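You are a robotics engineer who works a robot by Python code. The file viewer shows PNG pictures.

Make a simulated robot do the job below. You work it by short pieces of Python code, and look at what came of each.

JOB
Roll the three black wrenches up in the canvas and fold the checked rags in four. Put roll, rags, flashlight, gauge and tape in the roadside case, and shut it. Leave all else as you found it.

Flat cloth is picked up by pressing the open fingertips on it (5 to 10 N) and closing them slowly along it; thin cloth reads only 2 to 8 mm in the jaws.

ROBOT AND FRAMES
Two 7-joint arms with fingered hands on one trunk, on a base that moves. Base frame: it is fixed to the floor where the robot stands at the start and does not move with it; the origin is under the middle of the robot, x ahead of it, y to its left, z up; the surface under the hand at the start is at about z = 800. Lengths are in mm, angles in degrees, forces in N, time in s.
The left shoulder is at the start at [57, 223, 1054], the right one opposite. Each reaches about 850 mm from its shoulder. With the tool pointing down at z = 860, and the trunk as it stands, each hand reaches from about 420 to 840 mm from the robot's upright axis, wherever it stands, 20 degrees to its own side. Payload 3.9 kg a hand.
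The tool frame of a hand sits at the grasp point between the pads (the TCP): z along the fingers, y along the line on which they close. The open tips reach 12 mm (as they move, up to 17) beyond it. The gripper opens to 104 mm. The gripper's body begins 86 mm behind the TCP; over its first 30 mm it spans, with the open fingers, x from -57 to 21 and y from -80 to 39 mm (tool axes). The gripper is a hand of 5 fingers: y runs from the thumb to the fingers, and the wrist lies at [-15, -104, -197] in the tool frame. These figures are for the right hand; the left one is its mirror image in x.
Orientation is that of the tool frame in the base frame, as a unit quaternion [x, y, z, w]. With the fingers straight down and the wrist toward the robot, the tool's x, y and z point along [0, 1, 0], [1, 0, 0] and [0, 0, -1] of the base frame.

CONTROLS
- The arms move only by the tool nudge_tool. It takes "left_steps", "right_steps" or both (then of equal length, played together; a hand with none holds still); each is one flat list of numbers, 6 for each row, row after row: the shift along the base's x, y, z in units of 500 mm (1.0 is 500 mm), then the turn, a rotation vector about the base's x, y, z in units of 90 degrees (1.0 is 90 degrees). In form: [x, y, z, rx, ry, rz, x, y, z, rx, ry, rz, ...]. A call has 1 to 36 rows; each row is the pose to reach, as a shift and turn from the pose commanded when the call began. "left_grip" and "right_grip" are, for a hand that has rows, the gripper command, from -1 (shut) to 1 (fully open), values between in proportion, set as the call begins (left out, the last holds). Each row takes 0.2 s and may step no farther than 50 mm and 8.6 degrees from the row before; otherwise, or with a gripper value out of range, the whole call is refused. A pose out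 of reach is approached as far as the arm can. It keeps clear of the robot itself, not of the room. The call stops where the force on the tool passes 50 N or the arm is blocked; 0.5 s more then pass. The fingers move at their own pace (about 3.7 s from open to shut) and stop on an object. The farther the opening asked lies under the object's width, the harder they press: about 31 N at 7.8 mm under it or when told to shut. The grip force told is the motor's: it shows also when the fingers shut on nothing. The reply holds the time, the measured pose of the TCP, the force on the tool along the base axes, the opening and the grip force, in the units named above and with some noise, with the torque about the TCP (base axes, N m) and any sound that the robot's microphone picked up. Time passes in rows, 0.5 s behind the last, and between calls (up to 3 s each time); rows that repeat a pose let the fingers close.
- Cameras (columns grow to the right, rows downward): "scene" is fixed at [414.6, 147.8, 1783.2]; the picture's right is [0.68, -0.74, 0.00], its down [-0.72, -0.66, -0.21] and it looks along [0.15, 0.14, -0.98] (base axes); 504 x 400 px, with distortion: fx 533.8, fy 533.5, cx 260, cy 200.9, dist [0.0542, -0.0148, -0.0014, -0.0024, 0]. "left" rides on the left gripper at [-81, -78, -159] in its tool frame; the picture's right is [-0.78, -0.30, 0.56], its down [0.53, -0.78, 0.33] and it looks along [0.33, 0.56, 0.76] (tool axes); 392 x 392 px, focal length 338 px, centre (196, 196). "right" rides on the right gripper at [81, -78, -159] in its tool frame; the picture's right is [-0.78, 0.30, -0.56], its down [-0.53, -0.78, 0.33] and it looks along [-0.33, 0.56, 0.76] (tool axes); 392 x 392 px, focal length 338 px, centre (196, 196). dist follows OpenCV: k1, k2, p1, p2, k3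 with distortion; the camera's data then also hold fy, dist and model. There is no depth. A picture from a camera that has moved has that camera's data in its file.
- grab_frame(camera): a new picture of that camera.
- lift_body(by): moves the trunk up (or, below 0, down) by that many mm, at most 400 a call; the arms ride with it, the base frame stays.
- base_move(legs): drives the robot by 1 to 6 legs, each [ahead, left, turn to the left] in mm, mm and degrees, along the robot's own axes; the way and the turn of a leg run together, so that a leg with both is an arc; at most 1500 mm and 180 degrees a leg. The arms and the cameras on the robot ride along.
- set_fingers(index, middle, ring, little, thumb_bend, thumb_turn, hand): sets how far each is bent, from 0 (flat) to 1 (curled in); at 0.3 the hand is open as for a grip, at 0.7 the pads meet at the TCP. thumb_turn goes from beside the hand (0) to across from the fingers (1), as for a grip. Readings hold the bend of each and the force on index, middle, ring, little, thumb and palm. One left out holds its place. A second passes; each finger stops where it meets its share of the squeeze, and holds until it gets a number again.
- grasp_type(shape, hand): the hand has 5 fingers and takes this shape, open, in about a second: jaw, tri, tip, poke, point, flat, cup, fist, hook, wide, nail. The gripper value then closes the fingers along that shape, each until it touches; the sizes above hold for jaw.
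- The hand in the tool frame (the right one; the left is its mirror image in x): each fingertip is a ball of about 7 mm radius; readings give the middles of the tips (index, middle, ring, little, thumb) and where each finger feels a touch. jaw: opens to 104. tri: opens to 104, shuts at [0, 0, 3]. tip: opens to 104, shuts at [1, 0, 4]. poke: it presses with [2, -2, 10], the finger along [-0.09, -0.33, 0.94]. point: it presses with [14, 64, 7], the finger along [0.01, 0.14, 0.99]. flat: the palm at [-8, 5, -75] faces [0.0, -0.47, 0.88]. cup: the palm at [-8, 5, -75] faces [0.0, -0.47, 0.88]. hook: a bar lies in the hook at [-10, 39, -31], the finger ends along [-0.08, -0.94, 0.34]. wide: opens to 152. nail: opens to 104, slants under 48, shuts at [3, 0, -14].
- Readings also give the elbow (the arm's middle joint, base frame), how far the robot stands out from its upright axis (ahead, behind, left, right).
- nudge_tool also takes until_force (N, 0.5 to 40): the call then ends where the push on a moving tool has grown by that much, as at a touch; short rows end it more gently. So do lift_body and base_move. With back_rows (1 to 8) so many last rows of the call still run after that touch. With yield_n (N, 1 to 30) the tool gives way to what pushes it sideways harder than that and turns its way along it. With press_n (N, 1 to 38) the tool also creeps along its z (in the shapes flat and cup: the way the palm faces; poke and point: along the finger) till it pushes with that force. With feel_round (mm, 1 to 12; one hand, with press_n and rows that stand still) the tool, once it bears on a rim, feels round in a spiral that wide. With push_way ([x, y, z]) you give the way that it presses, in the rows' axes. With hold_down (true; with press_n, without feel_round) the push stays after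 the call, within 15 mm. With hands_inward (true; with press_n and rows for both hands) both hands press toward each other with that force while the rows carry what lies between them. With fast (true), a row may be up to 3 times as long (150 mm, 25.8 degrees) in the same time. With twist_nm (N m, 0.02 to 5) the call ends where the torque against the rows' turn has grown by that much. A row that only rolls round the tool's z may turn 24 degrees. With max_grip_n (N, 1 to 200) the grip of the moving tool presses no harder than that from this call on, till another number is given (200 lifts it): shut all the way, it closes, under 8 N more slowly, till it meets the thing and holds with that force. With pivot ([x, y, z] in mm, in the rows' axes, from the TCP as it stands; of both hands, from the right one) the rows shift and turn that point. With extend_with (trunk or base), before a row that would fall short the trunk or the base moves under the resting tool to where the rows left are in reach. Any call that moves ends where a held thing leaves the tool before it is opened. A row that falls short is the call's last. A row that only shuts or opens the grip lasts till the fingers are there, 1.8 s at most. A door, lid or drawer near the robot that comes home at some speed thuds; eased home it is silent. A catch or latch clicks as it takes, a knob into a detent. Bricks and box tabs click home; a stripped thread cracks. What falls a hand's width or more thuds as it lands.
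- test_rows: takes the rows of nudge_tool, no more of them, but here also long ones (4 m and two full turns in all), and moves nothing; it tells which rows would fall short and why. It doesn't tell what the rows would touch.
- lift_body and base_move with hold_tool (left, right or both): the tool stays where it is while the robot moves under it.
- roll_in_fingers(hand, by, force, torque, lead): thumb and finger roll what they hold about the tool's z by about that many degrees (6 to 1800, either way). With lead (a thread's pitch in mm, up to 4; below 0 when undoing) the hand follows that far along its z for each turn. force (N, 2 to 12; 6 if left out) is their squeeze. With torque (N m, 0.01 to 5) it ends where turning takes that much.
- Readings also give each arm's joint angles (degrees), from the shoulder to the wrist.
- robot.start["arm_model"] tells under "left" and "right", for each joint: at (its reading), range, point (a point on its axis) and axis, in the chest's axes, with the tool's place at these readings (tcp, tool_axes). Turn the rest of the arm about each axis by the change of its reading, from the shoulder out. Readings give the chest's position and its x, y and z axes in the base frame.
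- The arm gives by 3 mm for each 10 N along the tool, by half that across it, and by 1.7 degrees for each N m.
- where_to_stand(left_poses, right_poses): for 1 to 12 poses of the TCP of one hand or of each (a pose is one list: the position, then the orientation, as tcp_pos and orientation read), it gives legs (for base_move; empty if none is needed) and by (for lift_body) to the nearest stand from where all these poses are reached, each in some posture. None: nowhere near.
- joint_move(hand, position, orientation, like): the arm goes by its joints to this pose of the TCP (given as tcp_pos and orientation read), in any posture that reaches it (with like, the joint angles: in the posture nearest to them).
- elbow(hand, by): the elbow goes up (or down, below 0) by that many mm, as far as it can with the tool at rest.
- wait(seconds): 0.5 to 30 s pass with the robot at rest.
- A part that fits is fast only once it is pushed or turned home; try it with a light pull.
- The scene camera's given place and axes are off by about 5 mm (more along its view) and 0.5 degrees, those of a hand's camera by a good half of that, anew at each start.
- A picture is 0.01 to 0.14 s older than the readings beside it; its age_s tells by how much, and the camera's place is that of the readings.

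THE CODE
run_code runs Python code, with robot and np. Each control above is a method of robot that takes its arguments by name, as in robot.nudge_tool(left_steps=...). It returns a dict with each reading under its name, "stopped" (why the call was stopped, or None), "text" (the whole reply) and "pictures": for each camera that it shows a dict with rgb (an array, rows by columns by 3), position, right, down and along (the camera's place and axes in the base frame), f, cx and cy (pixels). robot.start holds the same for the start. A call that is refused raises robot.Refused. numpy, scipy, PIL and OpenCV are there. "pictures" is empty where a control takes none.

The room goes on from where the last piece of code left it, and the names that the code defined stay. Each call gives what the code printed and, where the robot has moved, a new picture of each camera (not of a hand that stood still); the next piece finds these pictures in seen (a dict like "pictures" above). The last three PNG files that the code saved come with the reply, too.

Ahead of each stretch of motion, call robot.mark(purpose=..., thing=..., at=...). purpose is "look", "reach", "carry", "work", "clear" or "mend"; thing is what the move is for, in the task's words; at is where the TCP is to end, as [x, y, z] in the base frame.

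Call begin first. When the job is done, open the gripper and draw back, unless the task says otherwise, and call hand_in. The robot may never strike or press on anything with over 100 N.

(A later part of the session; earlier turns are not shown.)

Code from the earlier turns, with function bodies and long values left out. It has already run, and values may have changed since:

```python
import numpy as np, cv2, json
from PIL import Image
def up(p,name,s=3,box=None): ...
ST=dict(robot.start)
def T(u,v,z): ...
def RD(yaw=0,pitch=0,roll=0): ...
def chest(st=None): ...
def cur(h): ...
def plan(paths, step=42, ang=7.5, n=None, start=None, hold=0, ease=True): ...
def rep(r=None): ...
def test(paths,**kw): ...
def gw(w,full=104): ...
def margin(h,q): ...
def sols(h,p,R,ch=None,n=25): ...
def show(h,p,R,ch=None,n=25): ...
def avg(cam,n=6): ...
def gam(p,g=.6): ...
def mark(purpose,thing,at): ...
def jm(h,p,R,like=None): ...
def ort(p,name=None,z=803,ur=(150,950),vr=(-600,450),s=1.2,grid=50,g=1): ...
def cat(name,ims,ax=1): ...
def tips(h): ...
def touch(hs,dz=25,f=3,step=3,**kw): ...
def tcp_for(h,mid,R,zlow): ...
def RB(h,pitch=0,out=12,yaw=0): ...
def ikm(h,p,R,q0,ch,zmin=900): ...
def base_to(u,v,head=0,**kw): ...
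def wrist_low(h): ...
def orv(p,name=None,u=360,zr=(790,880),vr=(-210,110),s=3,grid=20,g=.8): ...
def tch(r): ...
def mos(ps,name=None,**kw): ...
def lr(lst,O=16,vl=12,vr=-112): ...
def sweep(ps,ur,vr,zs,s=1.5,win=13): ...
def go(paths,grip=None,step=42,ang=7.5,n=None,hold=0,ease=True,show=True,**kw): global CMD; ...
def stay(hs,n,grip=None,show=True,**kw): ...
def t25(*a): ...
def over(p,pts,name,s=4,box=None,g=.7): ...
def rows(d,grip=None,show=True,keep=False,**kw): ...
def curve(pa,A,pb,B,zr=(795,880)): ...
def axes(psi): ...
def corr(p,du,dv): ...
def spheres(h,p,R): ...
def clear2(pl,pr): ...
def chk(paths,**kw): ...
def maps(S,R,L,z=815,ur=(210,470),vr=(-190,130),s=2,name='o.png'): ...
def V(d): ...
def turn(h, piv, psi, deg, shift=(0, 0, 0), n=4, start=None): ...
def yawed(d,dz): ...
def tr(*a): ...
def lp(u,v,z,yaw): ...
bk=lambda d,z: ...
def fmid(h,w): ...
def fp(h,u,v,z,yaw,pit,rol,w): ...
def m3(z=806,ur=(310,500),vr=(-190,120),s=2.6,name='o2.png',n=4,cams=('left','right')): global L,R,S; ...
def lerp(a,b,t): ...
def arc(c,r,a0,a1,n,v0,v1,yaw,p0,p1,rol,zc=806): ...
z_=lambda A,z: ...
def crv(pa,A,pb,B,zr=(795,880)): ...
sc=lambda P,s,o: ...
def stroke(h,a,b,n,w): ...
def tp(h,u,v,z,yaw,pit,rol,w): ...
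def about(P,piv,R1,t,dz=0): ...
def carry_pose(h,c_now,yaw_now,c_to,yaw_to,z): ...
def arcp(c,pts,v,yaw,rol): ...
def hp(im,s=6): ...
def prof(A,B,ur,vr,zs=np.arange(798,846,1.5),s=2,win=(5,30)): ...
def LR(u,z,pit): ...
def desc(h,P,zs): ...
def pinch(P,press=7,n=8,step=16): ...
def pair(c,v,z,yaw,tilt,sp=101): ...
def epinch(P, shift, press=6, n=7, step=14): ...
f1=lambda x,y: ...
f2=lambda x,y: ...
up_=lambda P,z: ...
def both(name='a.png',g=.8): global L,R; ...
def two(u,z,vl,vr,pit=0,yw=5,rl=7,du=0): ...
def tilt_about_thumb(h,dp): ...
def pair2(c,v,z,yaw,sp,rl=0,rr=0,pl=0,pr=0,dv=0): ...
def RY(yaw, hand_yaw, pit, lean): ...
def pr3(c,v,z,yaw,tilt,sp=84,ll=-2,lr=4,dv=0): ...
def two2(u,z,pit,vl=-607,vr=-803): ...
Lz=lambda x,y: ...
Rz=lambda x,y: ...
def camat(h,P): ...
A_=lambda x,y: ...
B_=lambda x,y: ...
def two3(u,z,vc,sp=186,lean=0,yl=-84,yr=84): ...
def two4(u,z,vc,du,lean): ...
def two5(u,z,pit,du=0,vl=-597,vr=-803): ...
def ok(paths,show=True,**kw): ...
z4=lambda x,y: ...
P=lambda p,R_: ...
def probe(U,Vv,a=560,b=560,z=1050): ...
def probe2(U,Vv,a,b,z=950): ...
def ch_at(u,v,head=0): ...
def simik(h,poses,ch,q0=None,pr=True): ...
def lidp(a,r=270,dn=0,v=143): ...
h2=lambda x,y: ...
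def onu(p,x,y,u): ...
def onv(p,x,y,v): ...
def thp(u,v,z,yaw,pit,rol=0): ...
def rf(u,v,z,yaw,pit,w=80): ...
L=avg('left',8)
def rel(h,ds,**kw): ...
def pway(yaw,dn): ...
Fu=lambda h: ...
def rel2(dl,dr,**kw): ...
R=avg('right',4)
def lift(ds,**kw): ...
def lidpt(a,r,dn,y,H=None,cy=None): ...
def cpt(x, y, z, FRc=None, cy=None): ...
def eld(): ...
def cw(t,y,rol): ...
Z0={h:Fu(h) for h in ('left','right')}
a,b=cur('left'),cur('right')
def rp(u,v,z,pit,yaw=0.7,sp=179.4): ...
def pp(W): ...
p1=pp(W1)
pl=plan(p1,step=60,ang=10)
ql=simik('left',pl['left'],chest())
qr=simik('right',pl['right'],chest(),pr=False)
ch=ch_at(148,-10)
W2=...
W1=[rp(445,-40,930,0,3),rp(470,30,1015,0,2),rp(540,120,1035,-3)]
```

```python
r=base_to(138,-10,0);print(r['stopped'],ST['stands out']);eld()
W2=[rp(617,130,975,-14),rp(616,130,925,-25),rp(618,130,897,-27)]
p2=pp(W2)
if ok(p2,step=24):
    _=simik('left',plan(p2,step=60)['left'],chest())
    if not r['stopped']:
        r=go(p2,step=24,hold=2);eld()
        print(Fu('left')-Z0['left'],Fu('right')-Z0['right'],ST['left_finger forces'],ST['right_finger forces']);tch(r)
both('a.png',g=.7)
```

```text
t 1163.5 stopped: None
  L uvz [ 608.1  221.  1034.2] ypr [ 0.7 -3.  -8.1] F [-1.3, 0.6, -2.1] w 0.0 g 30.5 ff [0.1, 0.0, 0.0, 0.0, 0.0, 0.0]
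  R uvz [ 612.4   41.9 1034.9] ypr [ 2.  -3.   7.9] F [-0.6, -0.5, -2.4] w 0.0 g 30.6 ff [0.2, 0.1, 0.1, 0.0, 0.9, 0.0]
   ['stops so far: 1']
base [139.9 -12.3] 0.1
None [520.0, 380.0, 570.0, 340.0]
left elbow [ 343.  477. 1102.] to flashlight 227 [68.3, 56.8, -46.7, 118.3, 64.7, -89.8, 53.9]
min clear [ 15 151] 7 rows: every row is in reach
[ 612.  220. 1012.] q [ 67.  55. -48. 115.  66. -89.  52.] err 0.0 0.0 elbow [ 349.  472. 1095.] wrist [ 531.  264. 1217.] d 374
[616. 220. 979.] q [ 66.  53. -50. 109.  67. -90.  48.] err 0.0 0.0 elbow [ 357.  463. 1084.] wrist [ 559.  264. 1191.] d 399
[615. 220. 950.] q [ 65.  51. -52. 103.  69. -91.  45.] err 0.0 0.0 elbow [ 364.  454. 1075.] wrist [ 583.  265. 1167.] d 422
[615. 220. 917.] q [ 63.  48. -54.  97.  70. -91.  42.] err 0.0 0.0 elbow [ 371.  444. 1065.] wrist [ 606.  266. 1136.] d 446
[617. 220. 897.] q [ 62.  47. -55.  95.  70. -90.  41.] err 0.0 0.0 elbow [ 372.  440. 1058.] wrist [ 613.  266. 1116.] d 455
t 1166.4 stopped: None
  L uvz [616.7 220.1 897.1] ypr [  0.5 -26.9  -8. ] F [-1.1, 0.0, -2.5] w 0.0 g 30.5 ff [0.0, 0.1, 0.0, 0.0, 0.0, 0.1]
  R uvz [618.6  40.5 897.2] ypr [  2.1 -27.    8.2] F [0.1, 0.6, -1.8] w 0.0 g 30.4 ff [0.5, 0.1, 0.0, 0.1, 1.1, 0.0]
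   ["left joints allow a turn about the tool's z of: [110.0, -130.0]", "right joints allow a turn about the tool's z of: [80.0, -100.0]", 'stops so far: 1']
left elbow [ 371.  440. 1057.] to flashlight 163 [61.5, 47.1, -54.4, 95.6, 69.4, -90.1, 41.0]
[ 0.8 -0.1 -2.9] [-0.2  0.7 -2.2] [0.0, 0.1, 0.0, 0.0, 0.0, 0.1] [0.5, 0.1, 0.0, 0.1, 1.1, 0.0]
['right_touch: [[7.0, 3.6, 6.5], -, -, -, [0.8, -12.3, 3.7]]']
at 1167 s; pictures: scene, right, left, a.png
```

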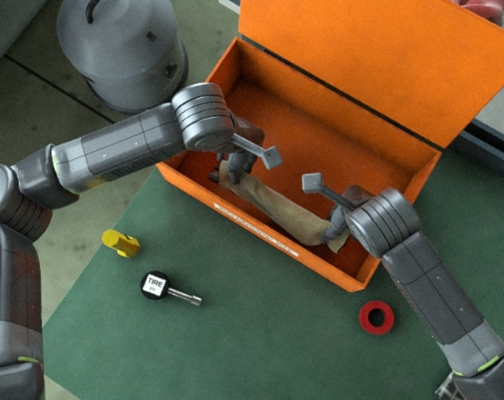

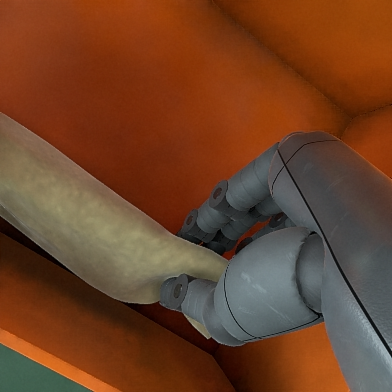

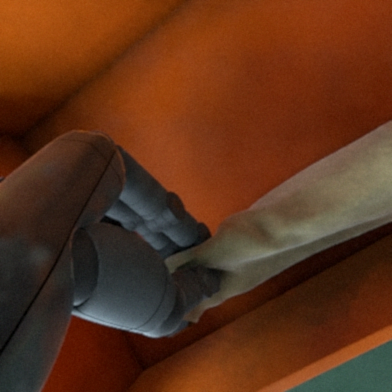

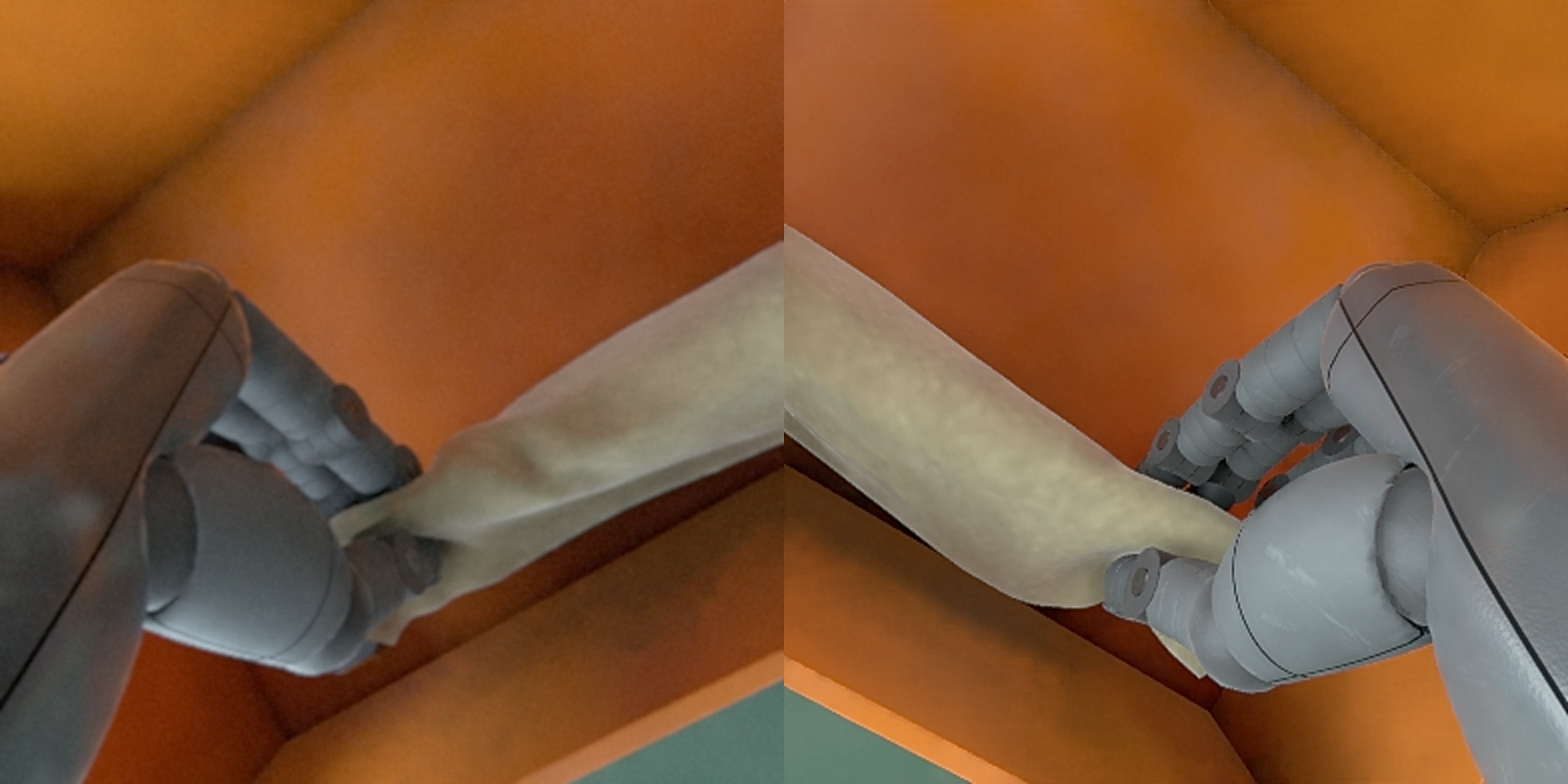

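```python
S=avg('scene',10);Sc=corr(S,5,-8)
up(gam(S,.6),'z.png',9,(195,140,365,265))
Image.fromarray(ort(Sc,None,z=875,ur=(540,720),vr=(-60,350),s=3.5,grid=20,g=.6)).save('o.png')
```

```text
at 1167 s; pictures: z.png, o.png
```

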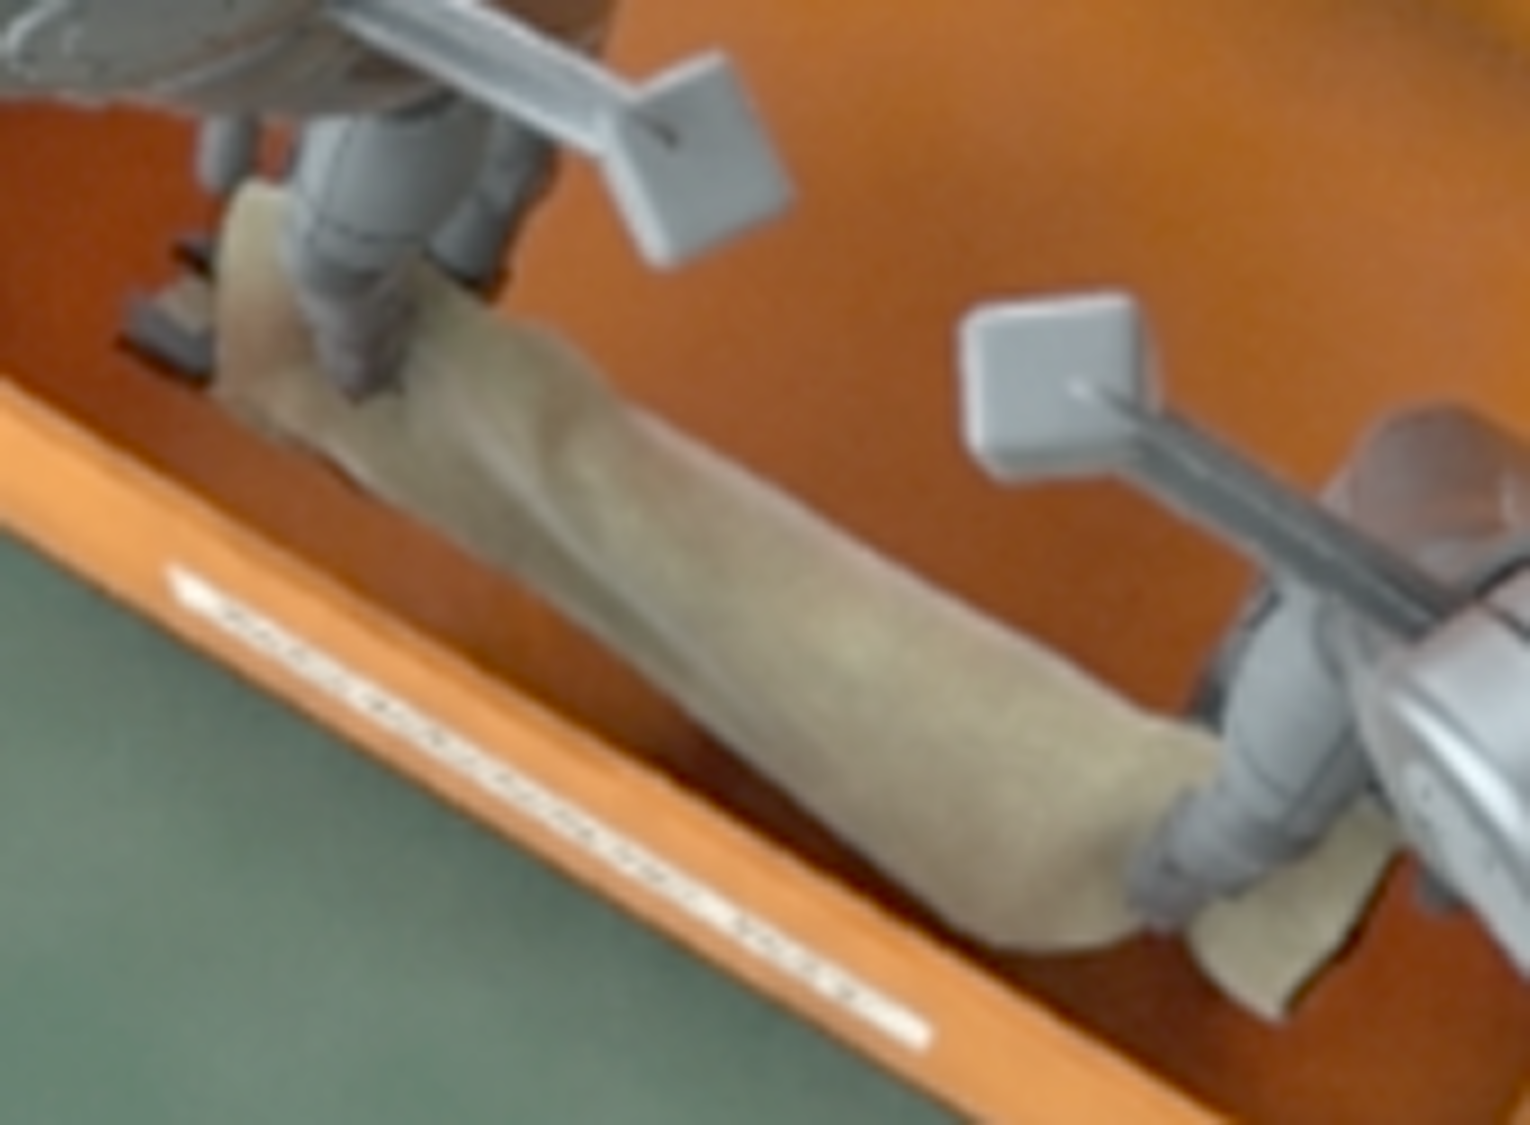

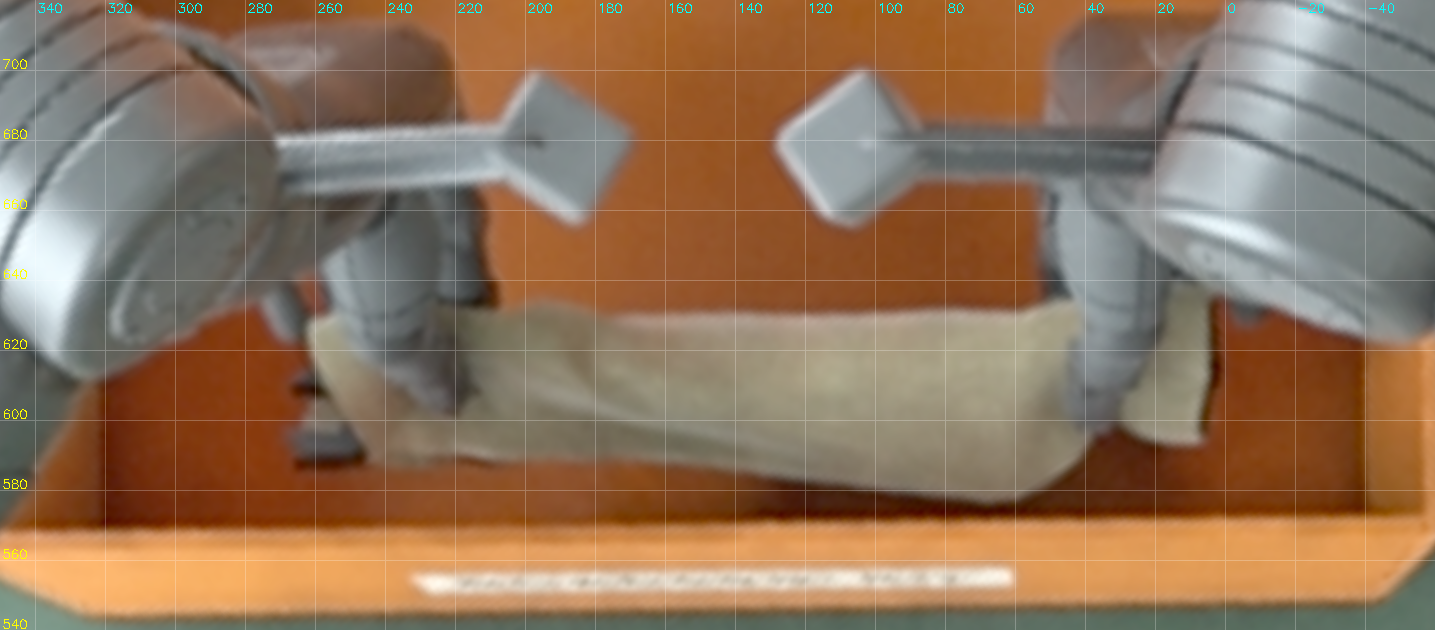

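```python
W3=[rp(640,130,877,-27),rp(675,130,858,-26),rp(708,130,850,-20),rp(730,130,847,-8),rp(744,130,845,2)]
p3=pp(W3)
if ok(p3,step=16,ang=5):
    _=simik('left',plan(p3,step=60,ang=12)['left'],chest())
    r=go(p3,step=16,ang=5,hold=2,until_force=None) if False else go(p3,step=16,ang=5,hold=2)
    eld();print(Fu('left')-Z0['left'],Fu('right')-Z0['right'],ST['left_finger forces'],ST['right_finger forces']);tch(r)
both('a.png',g=.7)
S=avg('scene',8);Sc=corr(S,5,-8)
Image.fromarray(ort(Sc,None,z=825,ur=(600,830),vr=(-60,350),s=3.5,grid=20,g=.6)).save('o.png')
```

```text
min clear [ 13 151] 12 rows: every row is in reach
[641. 220. 876.] q [ 62.  44. -56.  88.  68. -87.  37.] err 0.0 0.0 elbow [ 383.  425. 1049.] wrist [ 637.  266. 1095.] d 481
[689. 220. 854.] q [ 63.  38. -57.  77.  64. -81.  31.] err 0.0 0.0 elbow [ 402.  401. 1044.] wrist [ 672.  265. 1072.] d 519
[721. 220. 848.] q [ 61.  39. -56.  78.  57. -72.  34.] err 0.0 0.0 elbow [ 396.  403. 1037.] wrist [ 664.  264. 1060.] d 514
[737. 220. 846.] q [ 56.  41. -56.  84.  48. -63.  39.] err 0.0 0.0 elbow [ 379.  414. 1025.] wrist [ 641.  262. 1043.] d 495
[743. 220. 845.] q [ 55.  42. -55.  86.  44. -59.  42.] err 0.0 0.0 elbow [ 372.  417. 1020.] wrist [ 631.  261. 1035.] d 488
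t 1170.1 stopped: None
  L uvz [742.9 220.6 845.2] ypr [ 0.2  2.2 -8.2] F [-1.2, 0.1, -1.4] w 0.0 g 31.4 ff [0.1, 0.0, 0.0, 0.0, 0.1, 0.1]
  R uvz [745.2  40.3 844.5] ypr [2.4 1.8 7.8] F [-0.4, -0.1, -2.4] w 0.0 g 31.1 ff [0.3, 0.1, 0.0, 0.0, 1.1, 0.1]
   ["left joints allow a turn about the tool's z of: [90.0, -120.0]", "right joints allow a turn about the tool's z of: [60.0, -90.0]", 'stops so far: 1']
left elbow [ 370.  420. 1023.] to flashlight 126 [54.9, 42.4, -55.9, 86.4, 44.1, -58.6, 42.5]
[ 0.7  0.  -1.8] [-0.8  0.1 -2.8] [0.1, 0.0, 0.0, 0.0, 0.1, 0.1] [0.3, 0.1, 0.0, 0.0, 1.1, 0.1]
['right_touch: [-, -, -, -, [0.6, -12.2, 4.4]]']
at 1170 s; pictures: scene, right, left, a.png, o.png
```

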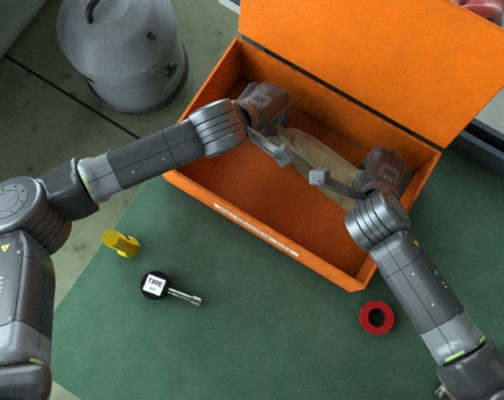

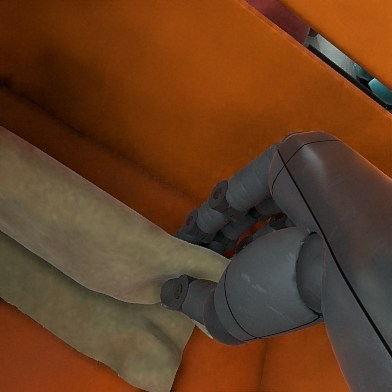

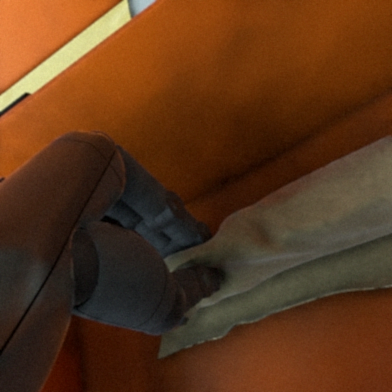

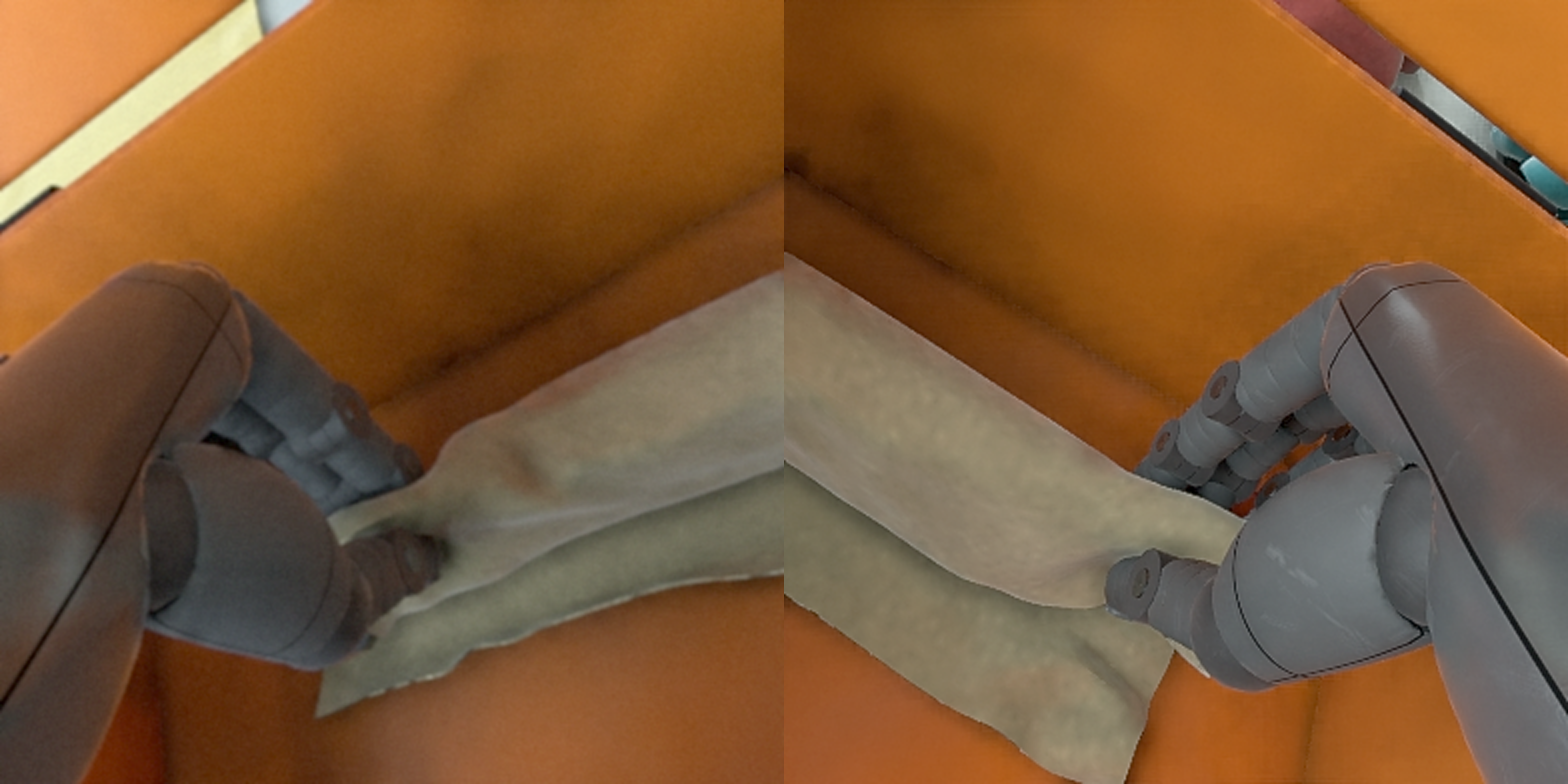

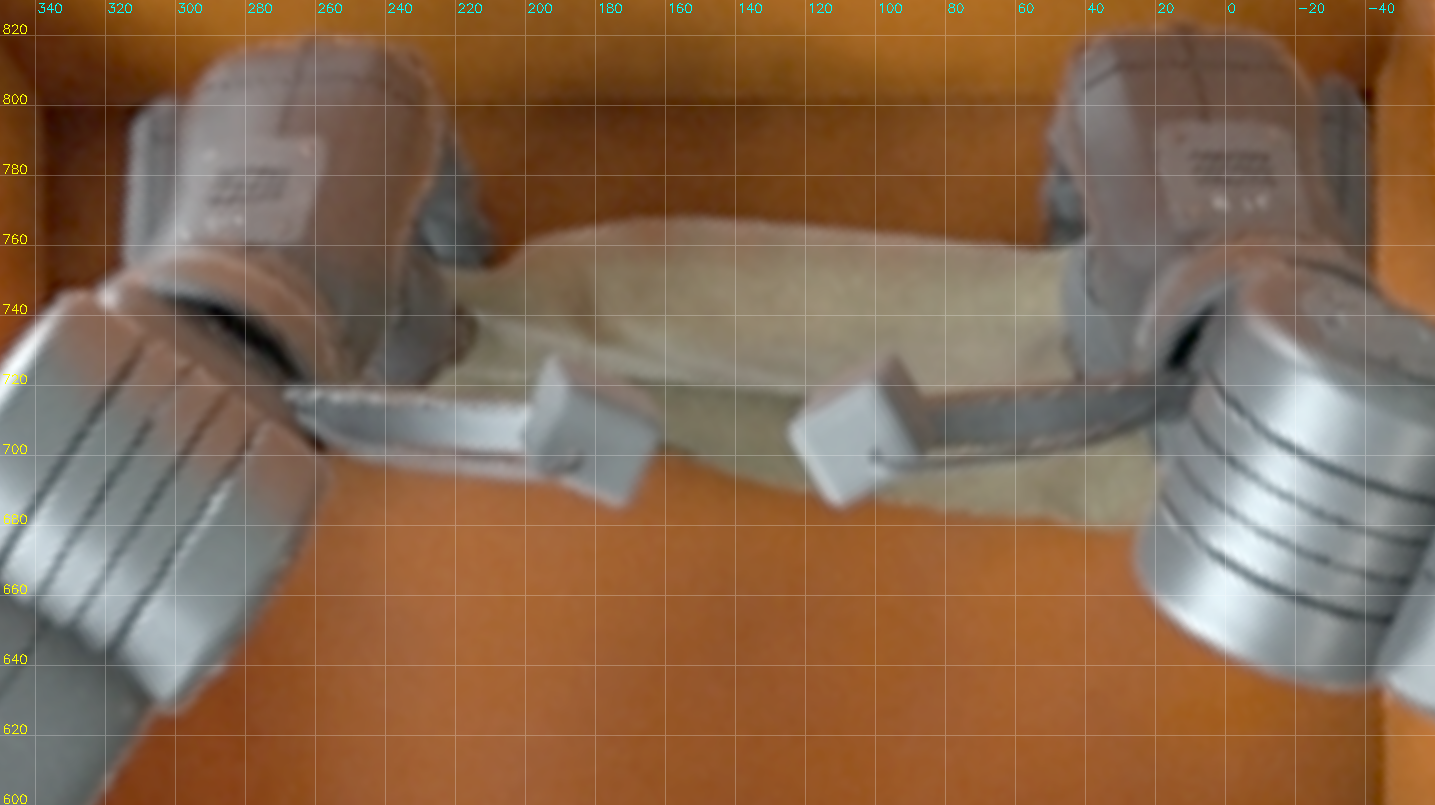

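```python
a,b=cur('left'),cur('right')
r=go({'left':[(a[0]+V([-1,0,-10]),a[1])],'right':[(b[0]+V([-2,0,-15]),b[1])]},step=5,ease=False,hold=2)
print(Fu('left')-Z0['left'],Fu('right')-Z0['right'],ST['left_mean force'],ST['right_mean force'])
both('a.png',g=.6)
```

```text
t 1171.4 stopped: None
  L uvz [741.9 220.6 834.8] ypr [ 0.1  2.1 -8.3] F [-1.1, 0.2, -0.6] w 0.0 g 31.6 ff [0.0, 0.0, 0.1, 0.0, 0.0, 0.1]
  R uvz [743.4  39.4 830.2] ypr [2.2 2.  8.1] F [-0.2, -0.3, -0.4] w 0.0 g 31.1 ff [0.3, 0.2, 0.0, 0.0, 1.2, 0.1]
   ["left joints allow a turn about the tool's z of: [90.0, -120.0]", "right joints allow a turn about the tool's z of: [60.0, -40.0]", 'stops so far: 1']
[ 0.9  0.1 -1. ] [-0.7 -0.2 -0.8] [-1.03, 0.05, -0.8] [-0.05, -0.31, -0.48]
at 1171 s; pictures: scene, right, left, a.png
```

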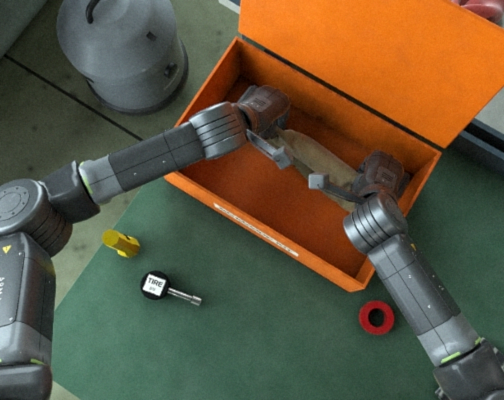

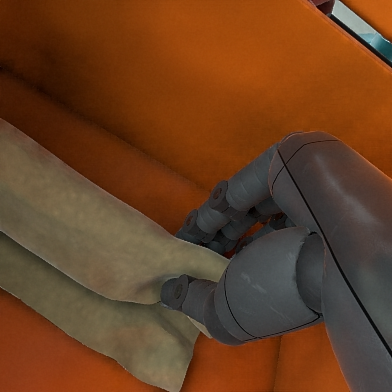

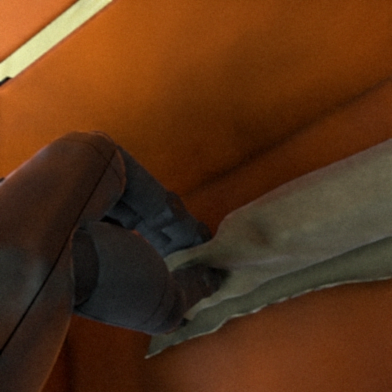

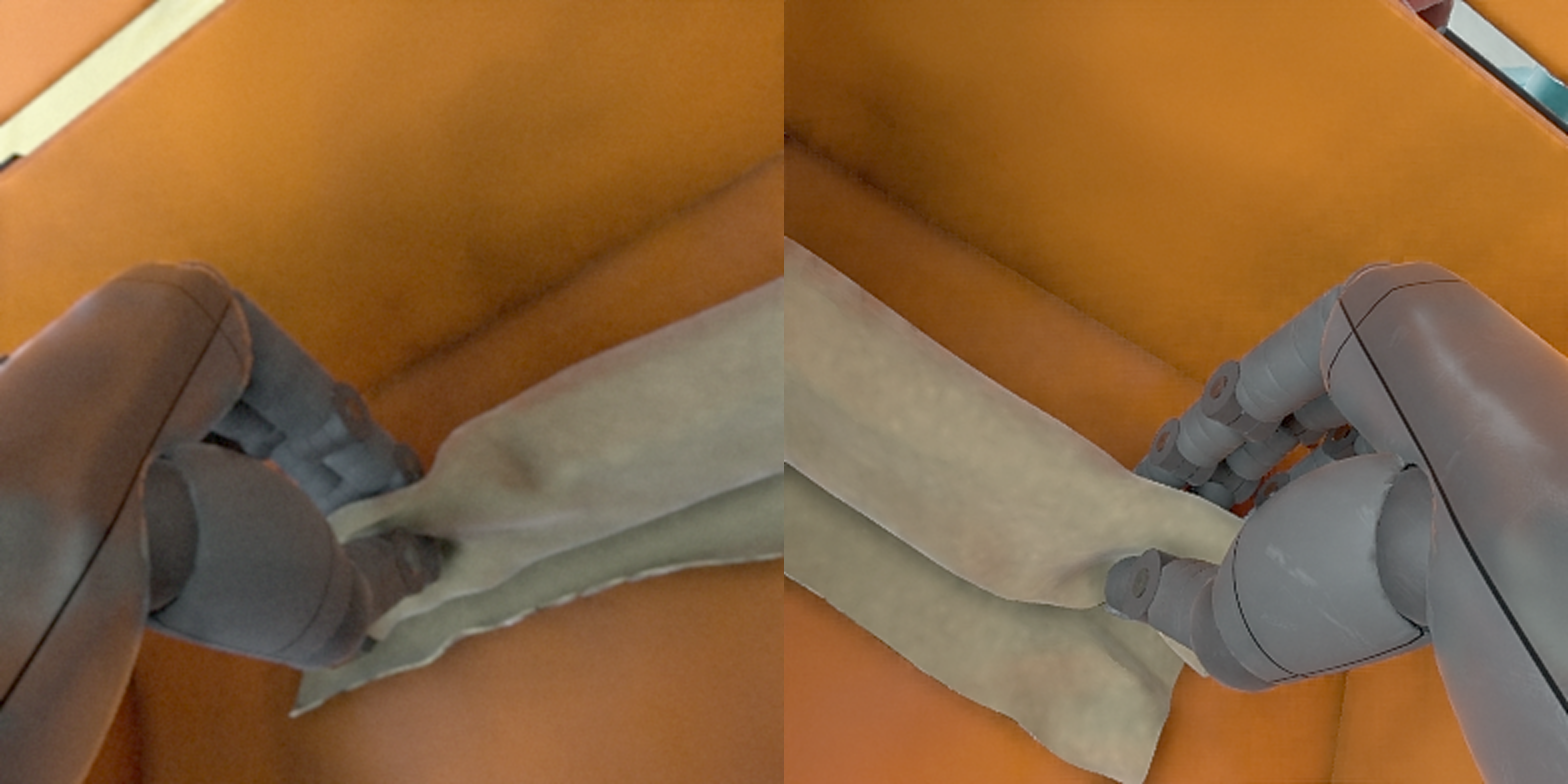

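```python
a,b=cur('left'),cur('right')
mark('clear','canvas roll',T(700,235,960))
sh=[[-1.5,0,-2],[-3,0,-3],[-4,0,-3],[-5,0,-3],[-5,0,-3],[-5,0,-2],[-5,0,0],[-5,0,2]]
r=rows({'left':[(a[0]+V(s),a[1]) for s in sh],'right':[(b[0]+V(s),b[1]) for s in sh]},grip={'left':gw(56),'right':gw(56)})
tch(r)
a,b=cur('left'),cur('right')
paths={'left':[up_(a,36),(T(712,262,950),RD(0,0,-6))],'right':[up_(b,38),(T(712,15,960),RD(3,0,6))]}
if ok(paths,step=26): r=go(paths,step=26);eld()
both('a.png',g=.6)
S=avg('scene',8);Sc=corr(S,5,-8)
cat('o.png',[ort(p_,None,z=820,ur=(660,820),vr=(-50,340),s=3,grid=20,g=.55) for p_ in (L,R,Sc)],0)
```

```text
t 1173.8 stopped: None
  L uvz [736.4 220.3 836.7] ypr [ 0.2  2.  -8.2] F [-2.0, 0.1, 0.1] w 56.1 g 0.0 ff [0.0, 0.0, 0.0, 0.0, 0.1, 0.0]
  R uvz [738.4  40.2 831.6] ypr [2.1 2.  7.9] F [0.4, 0.0, 0.2] w 55.9 g 0.2 ff [0.1, 0.1, 0.1, 0.1, 0.1, 0.0]
   ["left joints allow a turn about the tool's z of: [100.0, -120.0]", "right joints allow a turn about the tool's z of: [60.0, -40.0]", 'stops so far: 1']
[]
min clear [ 14 158] 7 rows: every row is in reach
t 1175.7 stopped: None
  L uvz [712.4 262.4 950.1] ypr [ 0.   0.1 -6. ] F [-1.6, -0.3, 0.5] w 56.1 g 0.1 ff [0.0, 0.0, 0.0, 0.0, 0.1, 0.1]
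  R uvz [712.3  15.5 960.4] ypr [ 3.2 -0.1  5.9] F [0.4, 0.1, 0.4] w 55.9 g 0.0 ff [0.1, 0.0, 0.1, 0.1, 0.0, 0.0]
   ["left joints allow a turn about the tool's z of: [110.0, -140.0]", "right joints allow a turn about the tool's z of: [90.0, -110.0]", 'stops so far: 1']
left elbow [ 359.  456. 1071.] to flashlight 186 [63.1, 51.1, -52.0, 96.0, 55.0, -72.3, 39.0]
at 1176 s; pictures: scene, right, left, a.png, o.png
```

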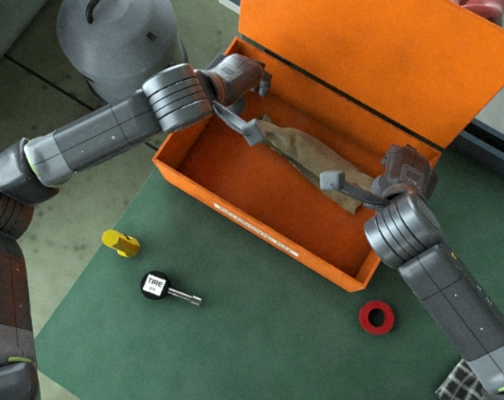

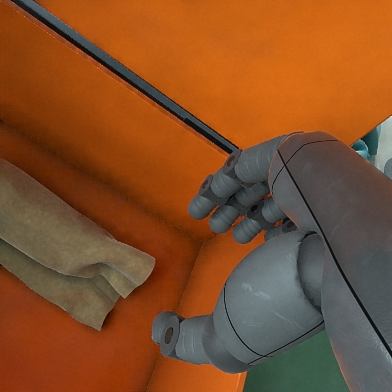

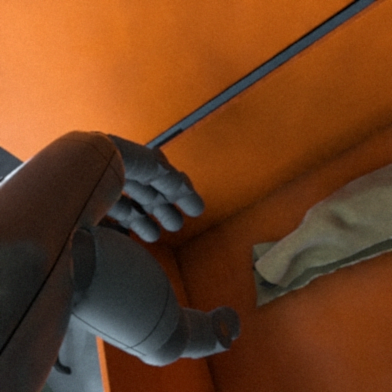

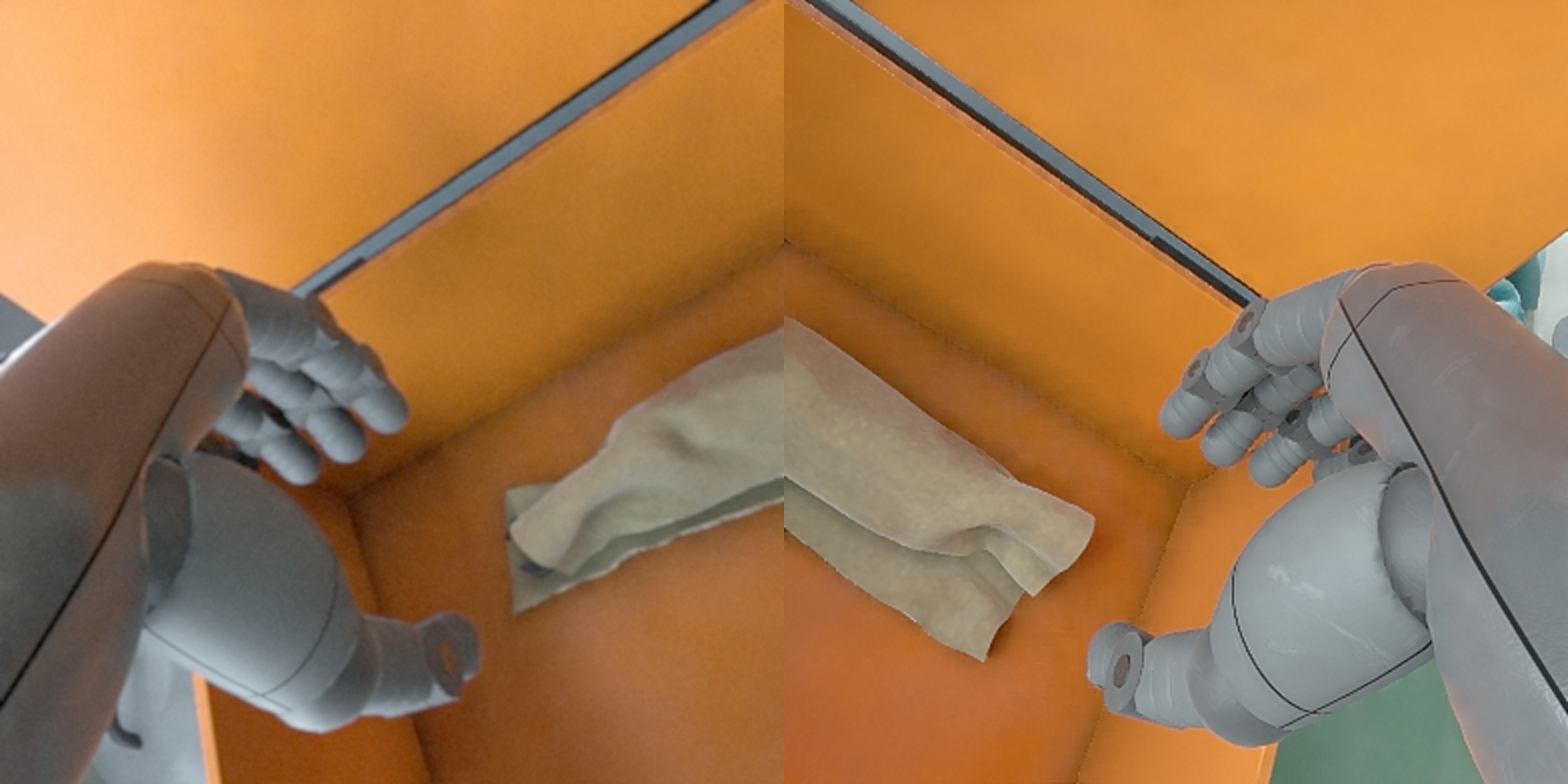

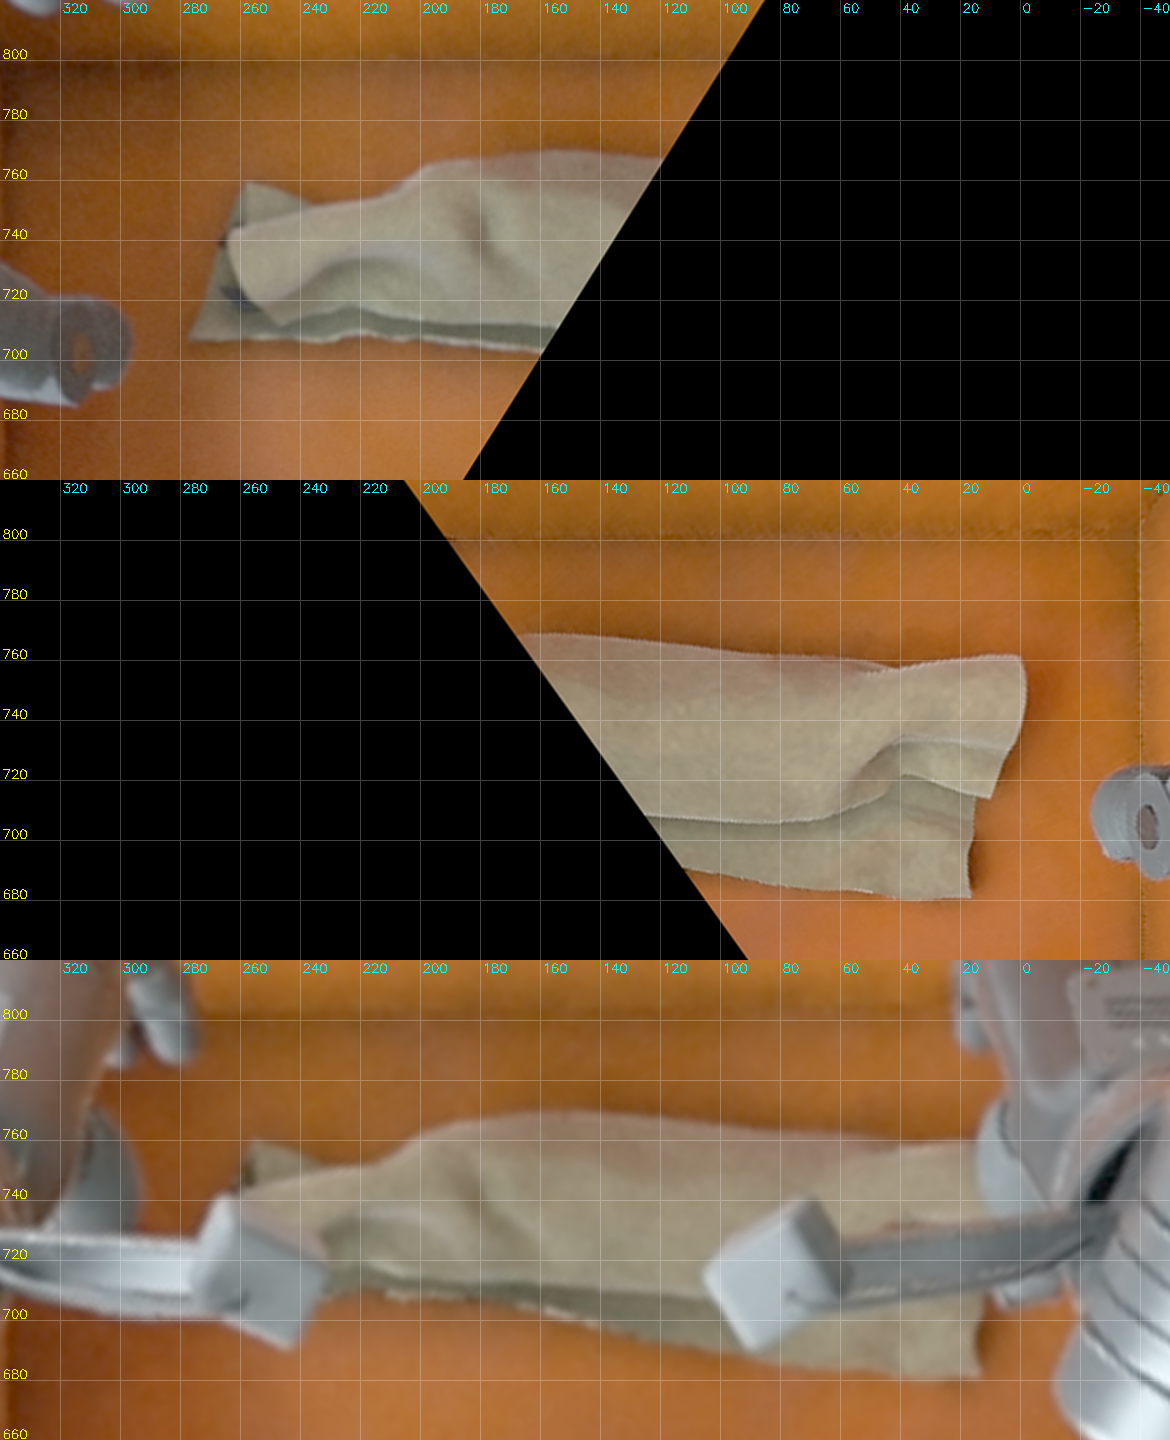

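```python
a,b=cur('left'),cur('right')
paths={'left':[(T(690,265,985),RD(-5,2,-5)),(T(600,290,1020),RD(-30,8,-2)),(T(520,290,1030),RD(-55,12,0))],
       'right':[(T(695,-10,992),RD(8,0,4)),(T(620,-170,975),RD(42,0,2)),(T(548,-290,880),RD(75,-5,0))]}
good=ok(paths);pl=plan(paths)
_=simik('left',pl['left'][::4]+pl['left'][-1:],chest());_=simik('right',pl['right'][::3]+pl['right'][-1:],chest())
if good:
    mark('reach','grey checked rag',T(548,-285,814))
    r=go(paths,grip={'right':gw(44),'left':gw(44)});eld()
both('a.png',g=.7)
S=avg('scene',6);Sc=corr(S,5,-8)
cat('o.png',[ort(p_,None,z=808,ur=(440,640),vr=(-440,-220),s=3,grid=20,g=.7) for p_ in (R,Sc)],1)
```

```text
min clear [ 86 230] 12 rows: every row is in reach
[702. 263. 969.] q [ 64.  53. -51.  99.  57. -73.  37.] err 0.0 0.0 elbow [ 354.  463. 1078.] wrist [ 596.  302. 1162.] d 441
[ 626.  283. 1014.] q [ 60.  70. -45. 112.  76. -64.  17.] err 0.0 0.0 elbow [ 277.  514. 1111.] wrist [ 520.  354. 1198.] d 385
[ 558.  293. 1027.] q [ 55.  86. -44. 117. 103. -53. -14.] err 0.0 0.0 elbow [ 204.  537. 1155.] wrist [ 470.  400. 1202.] d 362
[ 520.  290. 1030.] q [ 54.  92. -46. 119. 120. -52. -35.] err 0.0 0.0 elbow [ 174.  539. 1177.] wrist [ 450.  416. 1201.] d 354
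[704.   4. 979.] q [ 86.  17. -80.  87.  52. -78.  67.] err 0.0 0.0 elbow [ 480. -312. 1137.] wrist [ 604.  -37. 1175.] d 483
[658. -87. 987.] q [ 85.  37. -77. 104.  63. -70.  45.] err 0.0 0.0 elbow [ 433. -418. 1136.] wrist [ 573. -154. 1183.] d 419
[ 613. -183.  971.] q [ 79.  56. -73. 110.  82. -62.   9.] err 0.0 0.0 elbow [ 357. -496. 1128.] wrist [ 555. -271. 1169.] d 394
[ 568. -259.  917.] q [ 71.  67. -72. 108.  98. -61. -30.] err 0.0 0.0 elbow [ 300. -529. 1120.] wrist [ 545. -350. 1120.] d 402
[ 548. -290.  880.] q [ 67.  70. -73. 106. 102. -61. -46.] err 0.0 0.0 elbow [ 283. -536. 1115.] wrist [ 540. -378. 1086.] d 412
t 1179.2 stopped: None
  L uvz [ 520.8  289.3 1030.6] ypr [-54.7  11.9   0.2] F [-1.8, 0.2, 0.5] w 42.6 g 0.1 ff [0.0, 0.0, 0.0, 0.1, 0.0, 0.0]
  R uvz [ 547.7 -289.2  880.2] ypr [74.9 -4.8  0. ] F [0.0, 0.3, 0.3] w 44.1 g 0.1 ff [0.1, 0.1, 0.1, 0.0, 0.0, 0.0]
   ["left joints allow a turn about the tool's z of: [170.0, -170.0]", "right joints allow a turn about the tool's z of: [180.0, -150.0]", 'stops so far: 1']
left elbow [ 175.  538. 1178.] to flashlight 391 [48.3, 91.9, -40.0, 119.3, 119.2, -51.5, -34.7]
at 1179 s; pictures: scene, right, left, a.png, o.png
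```

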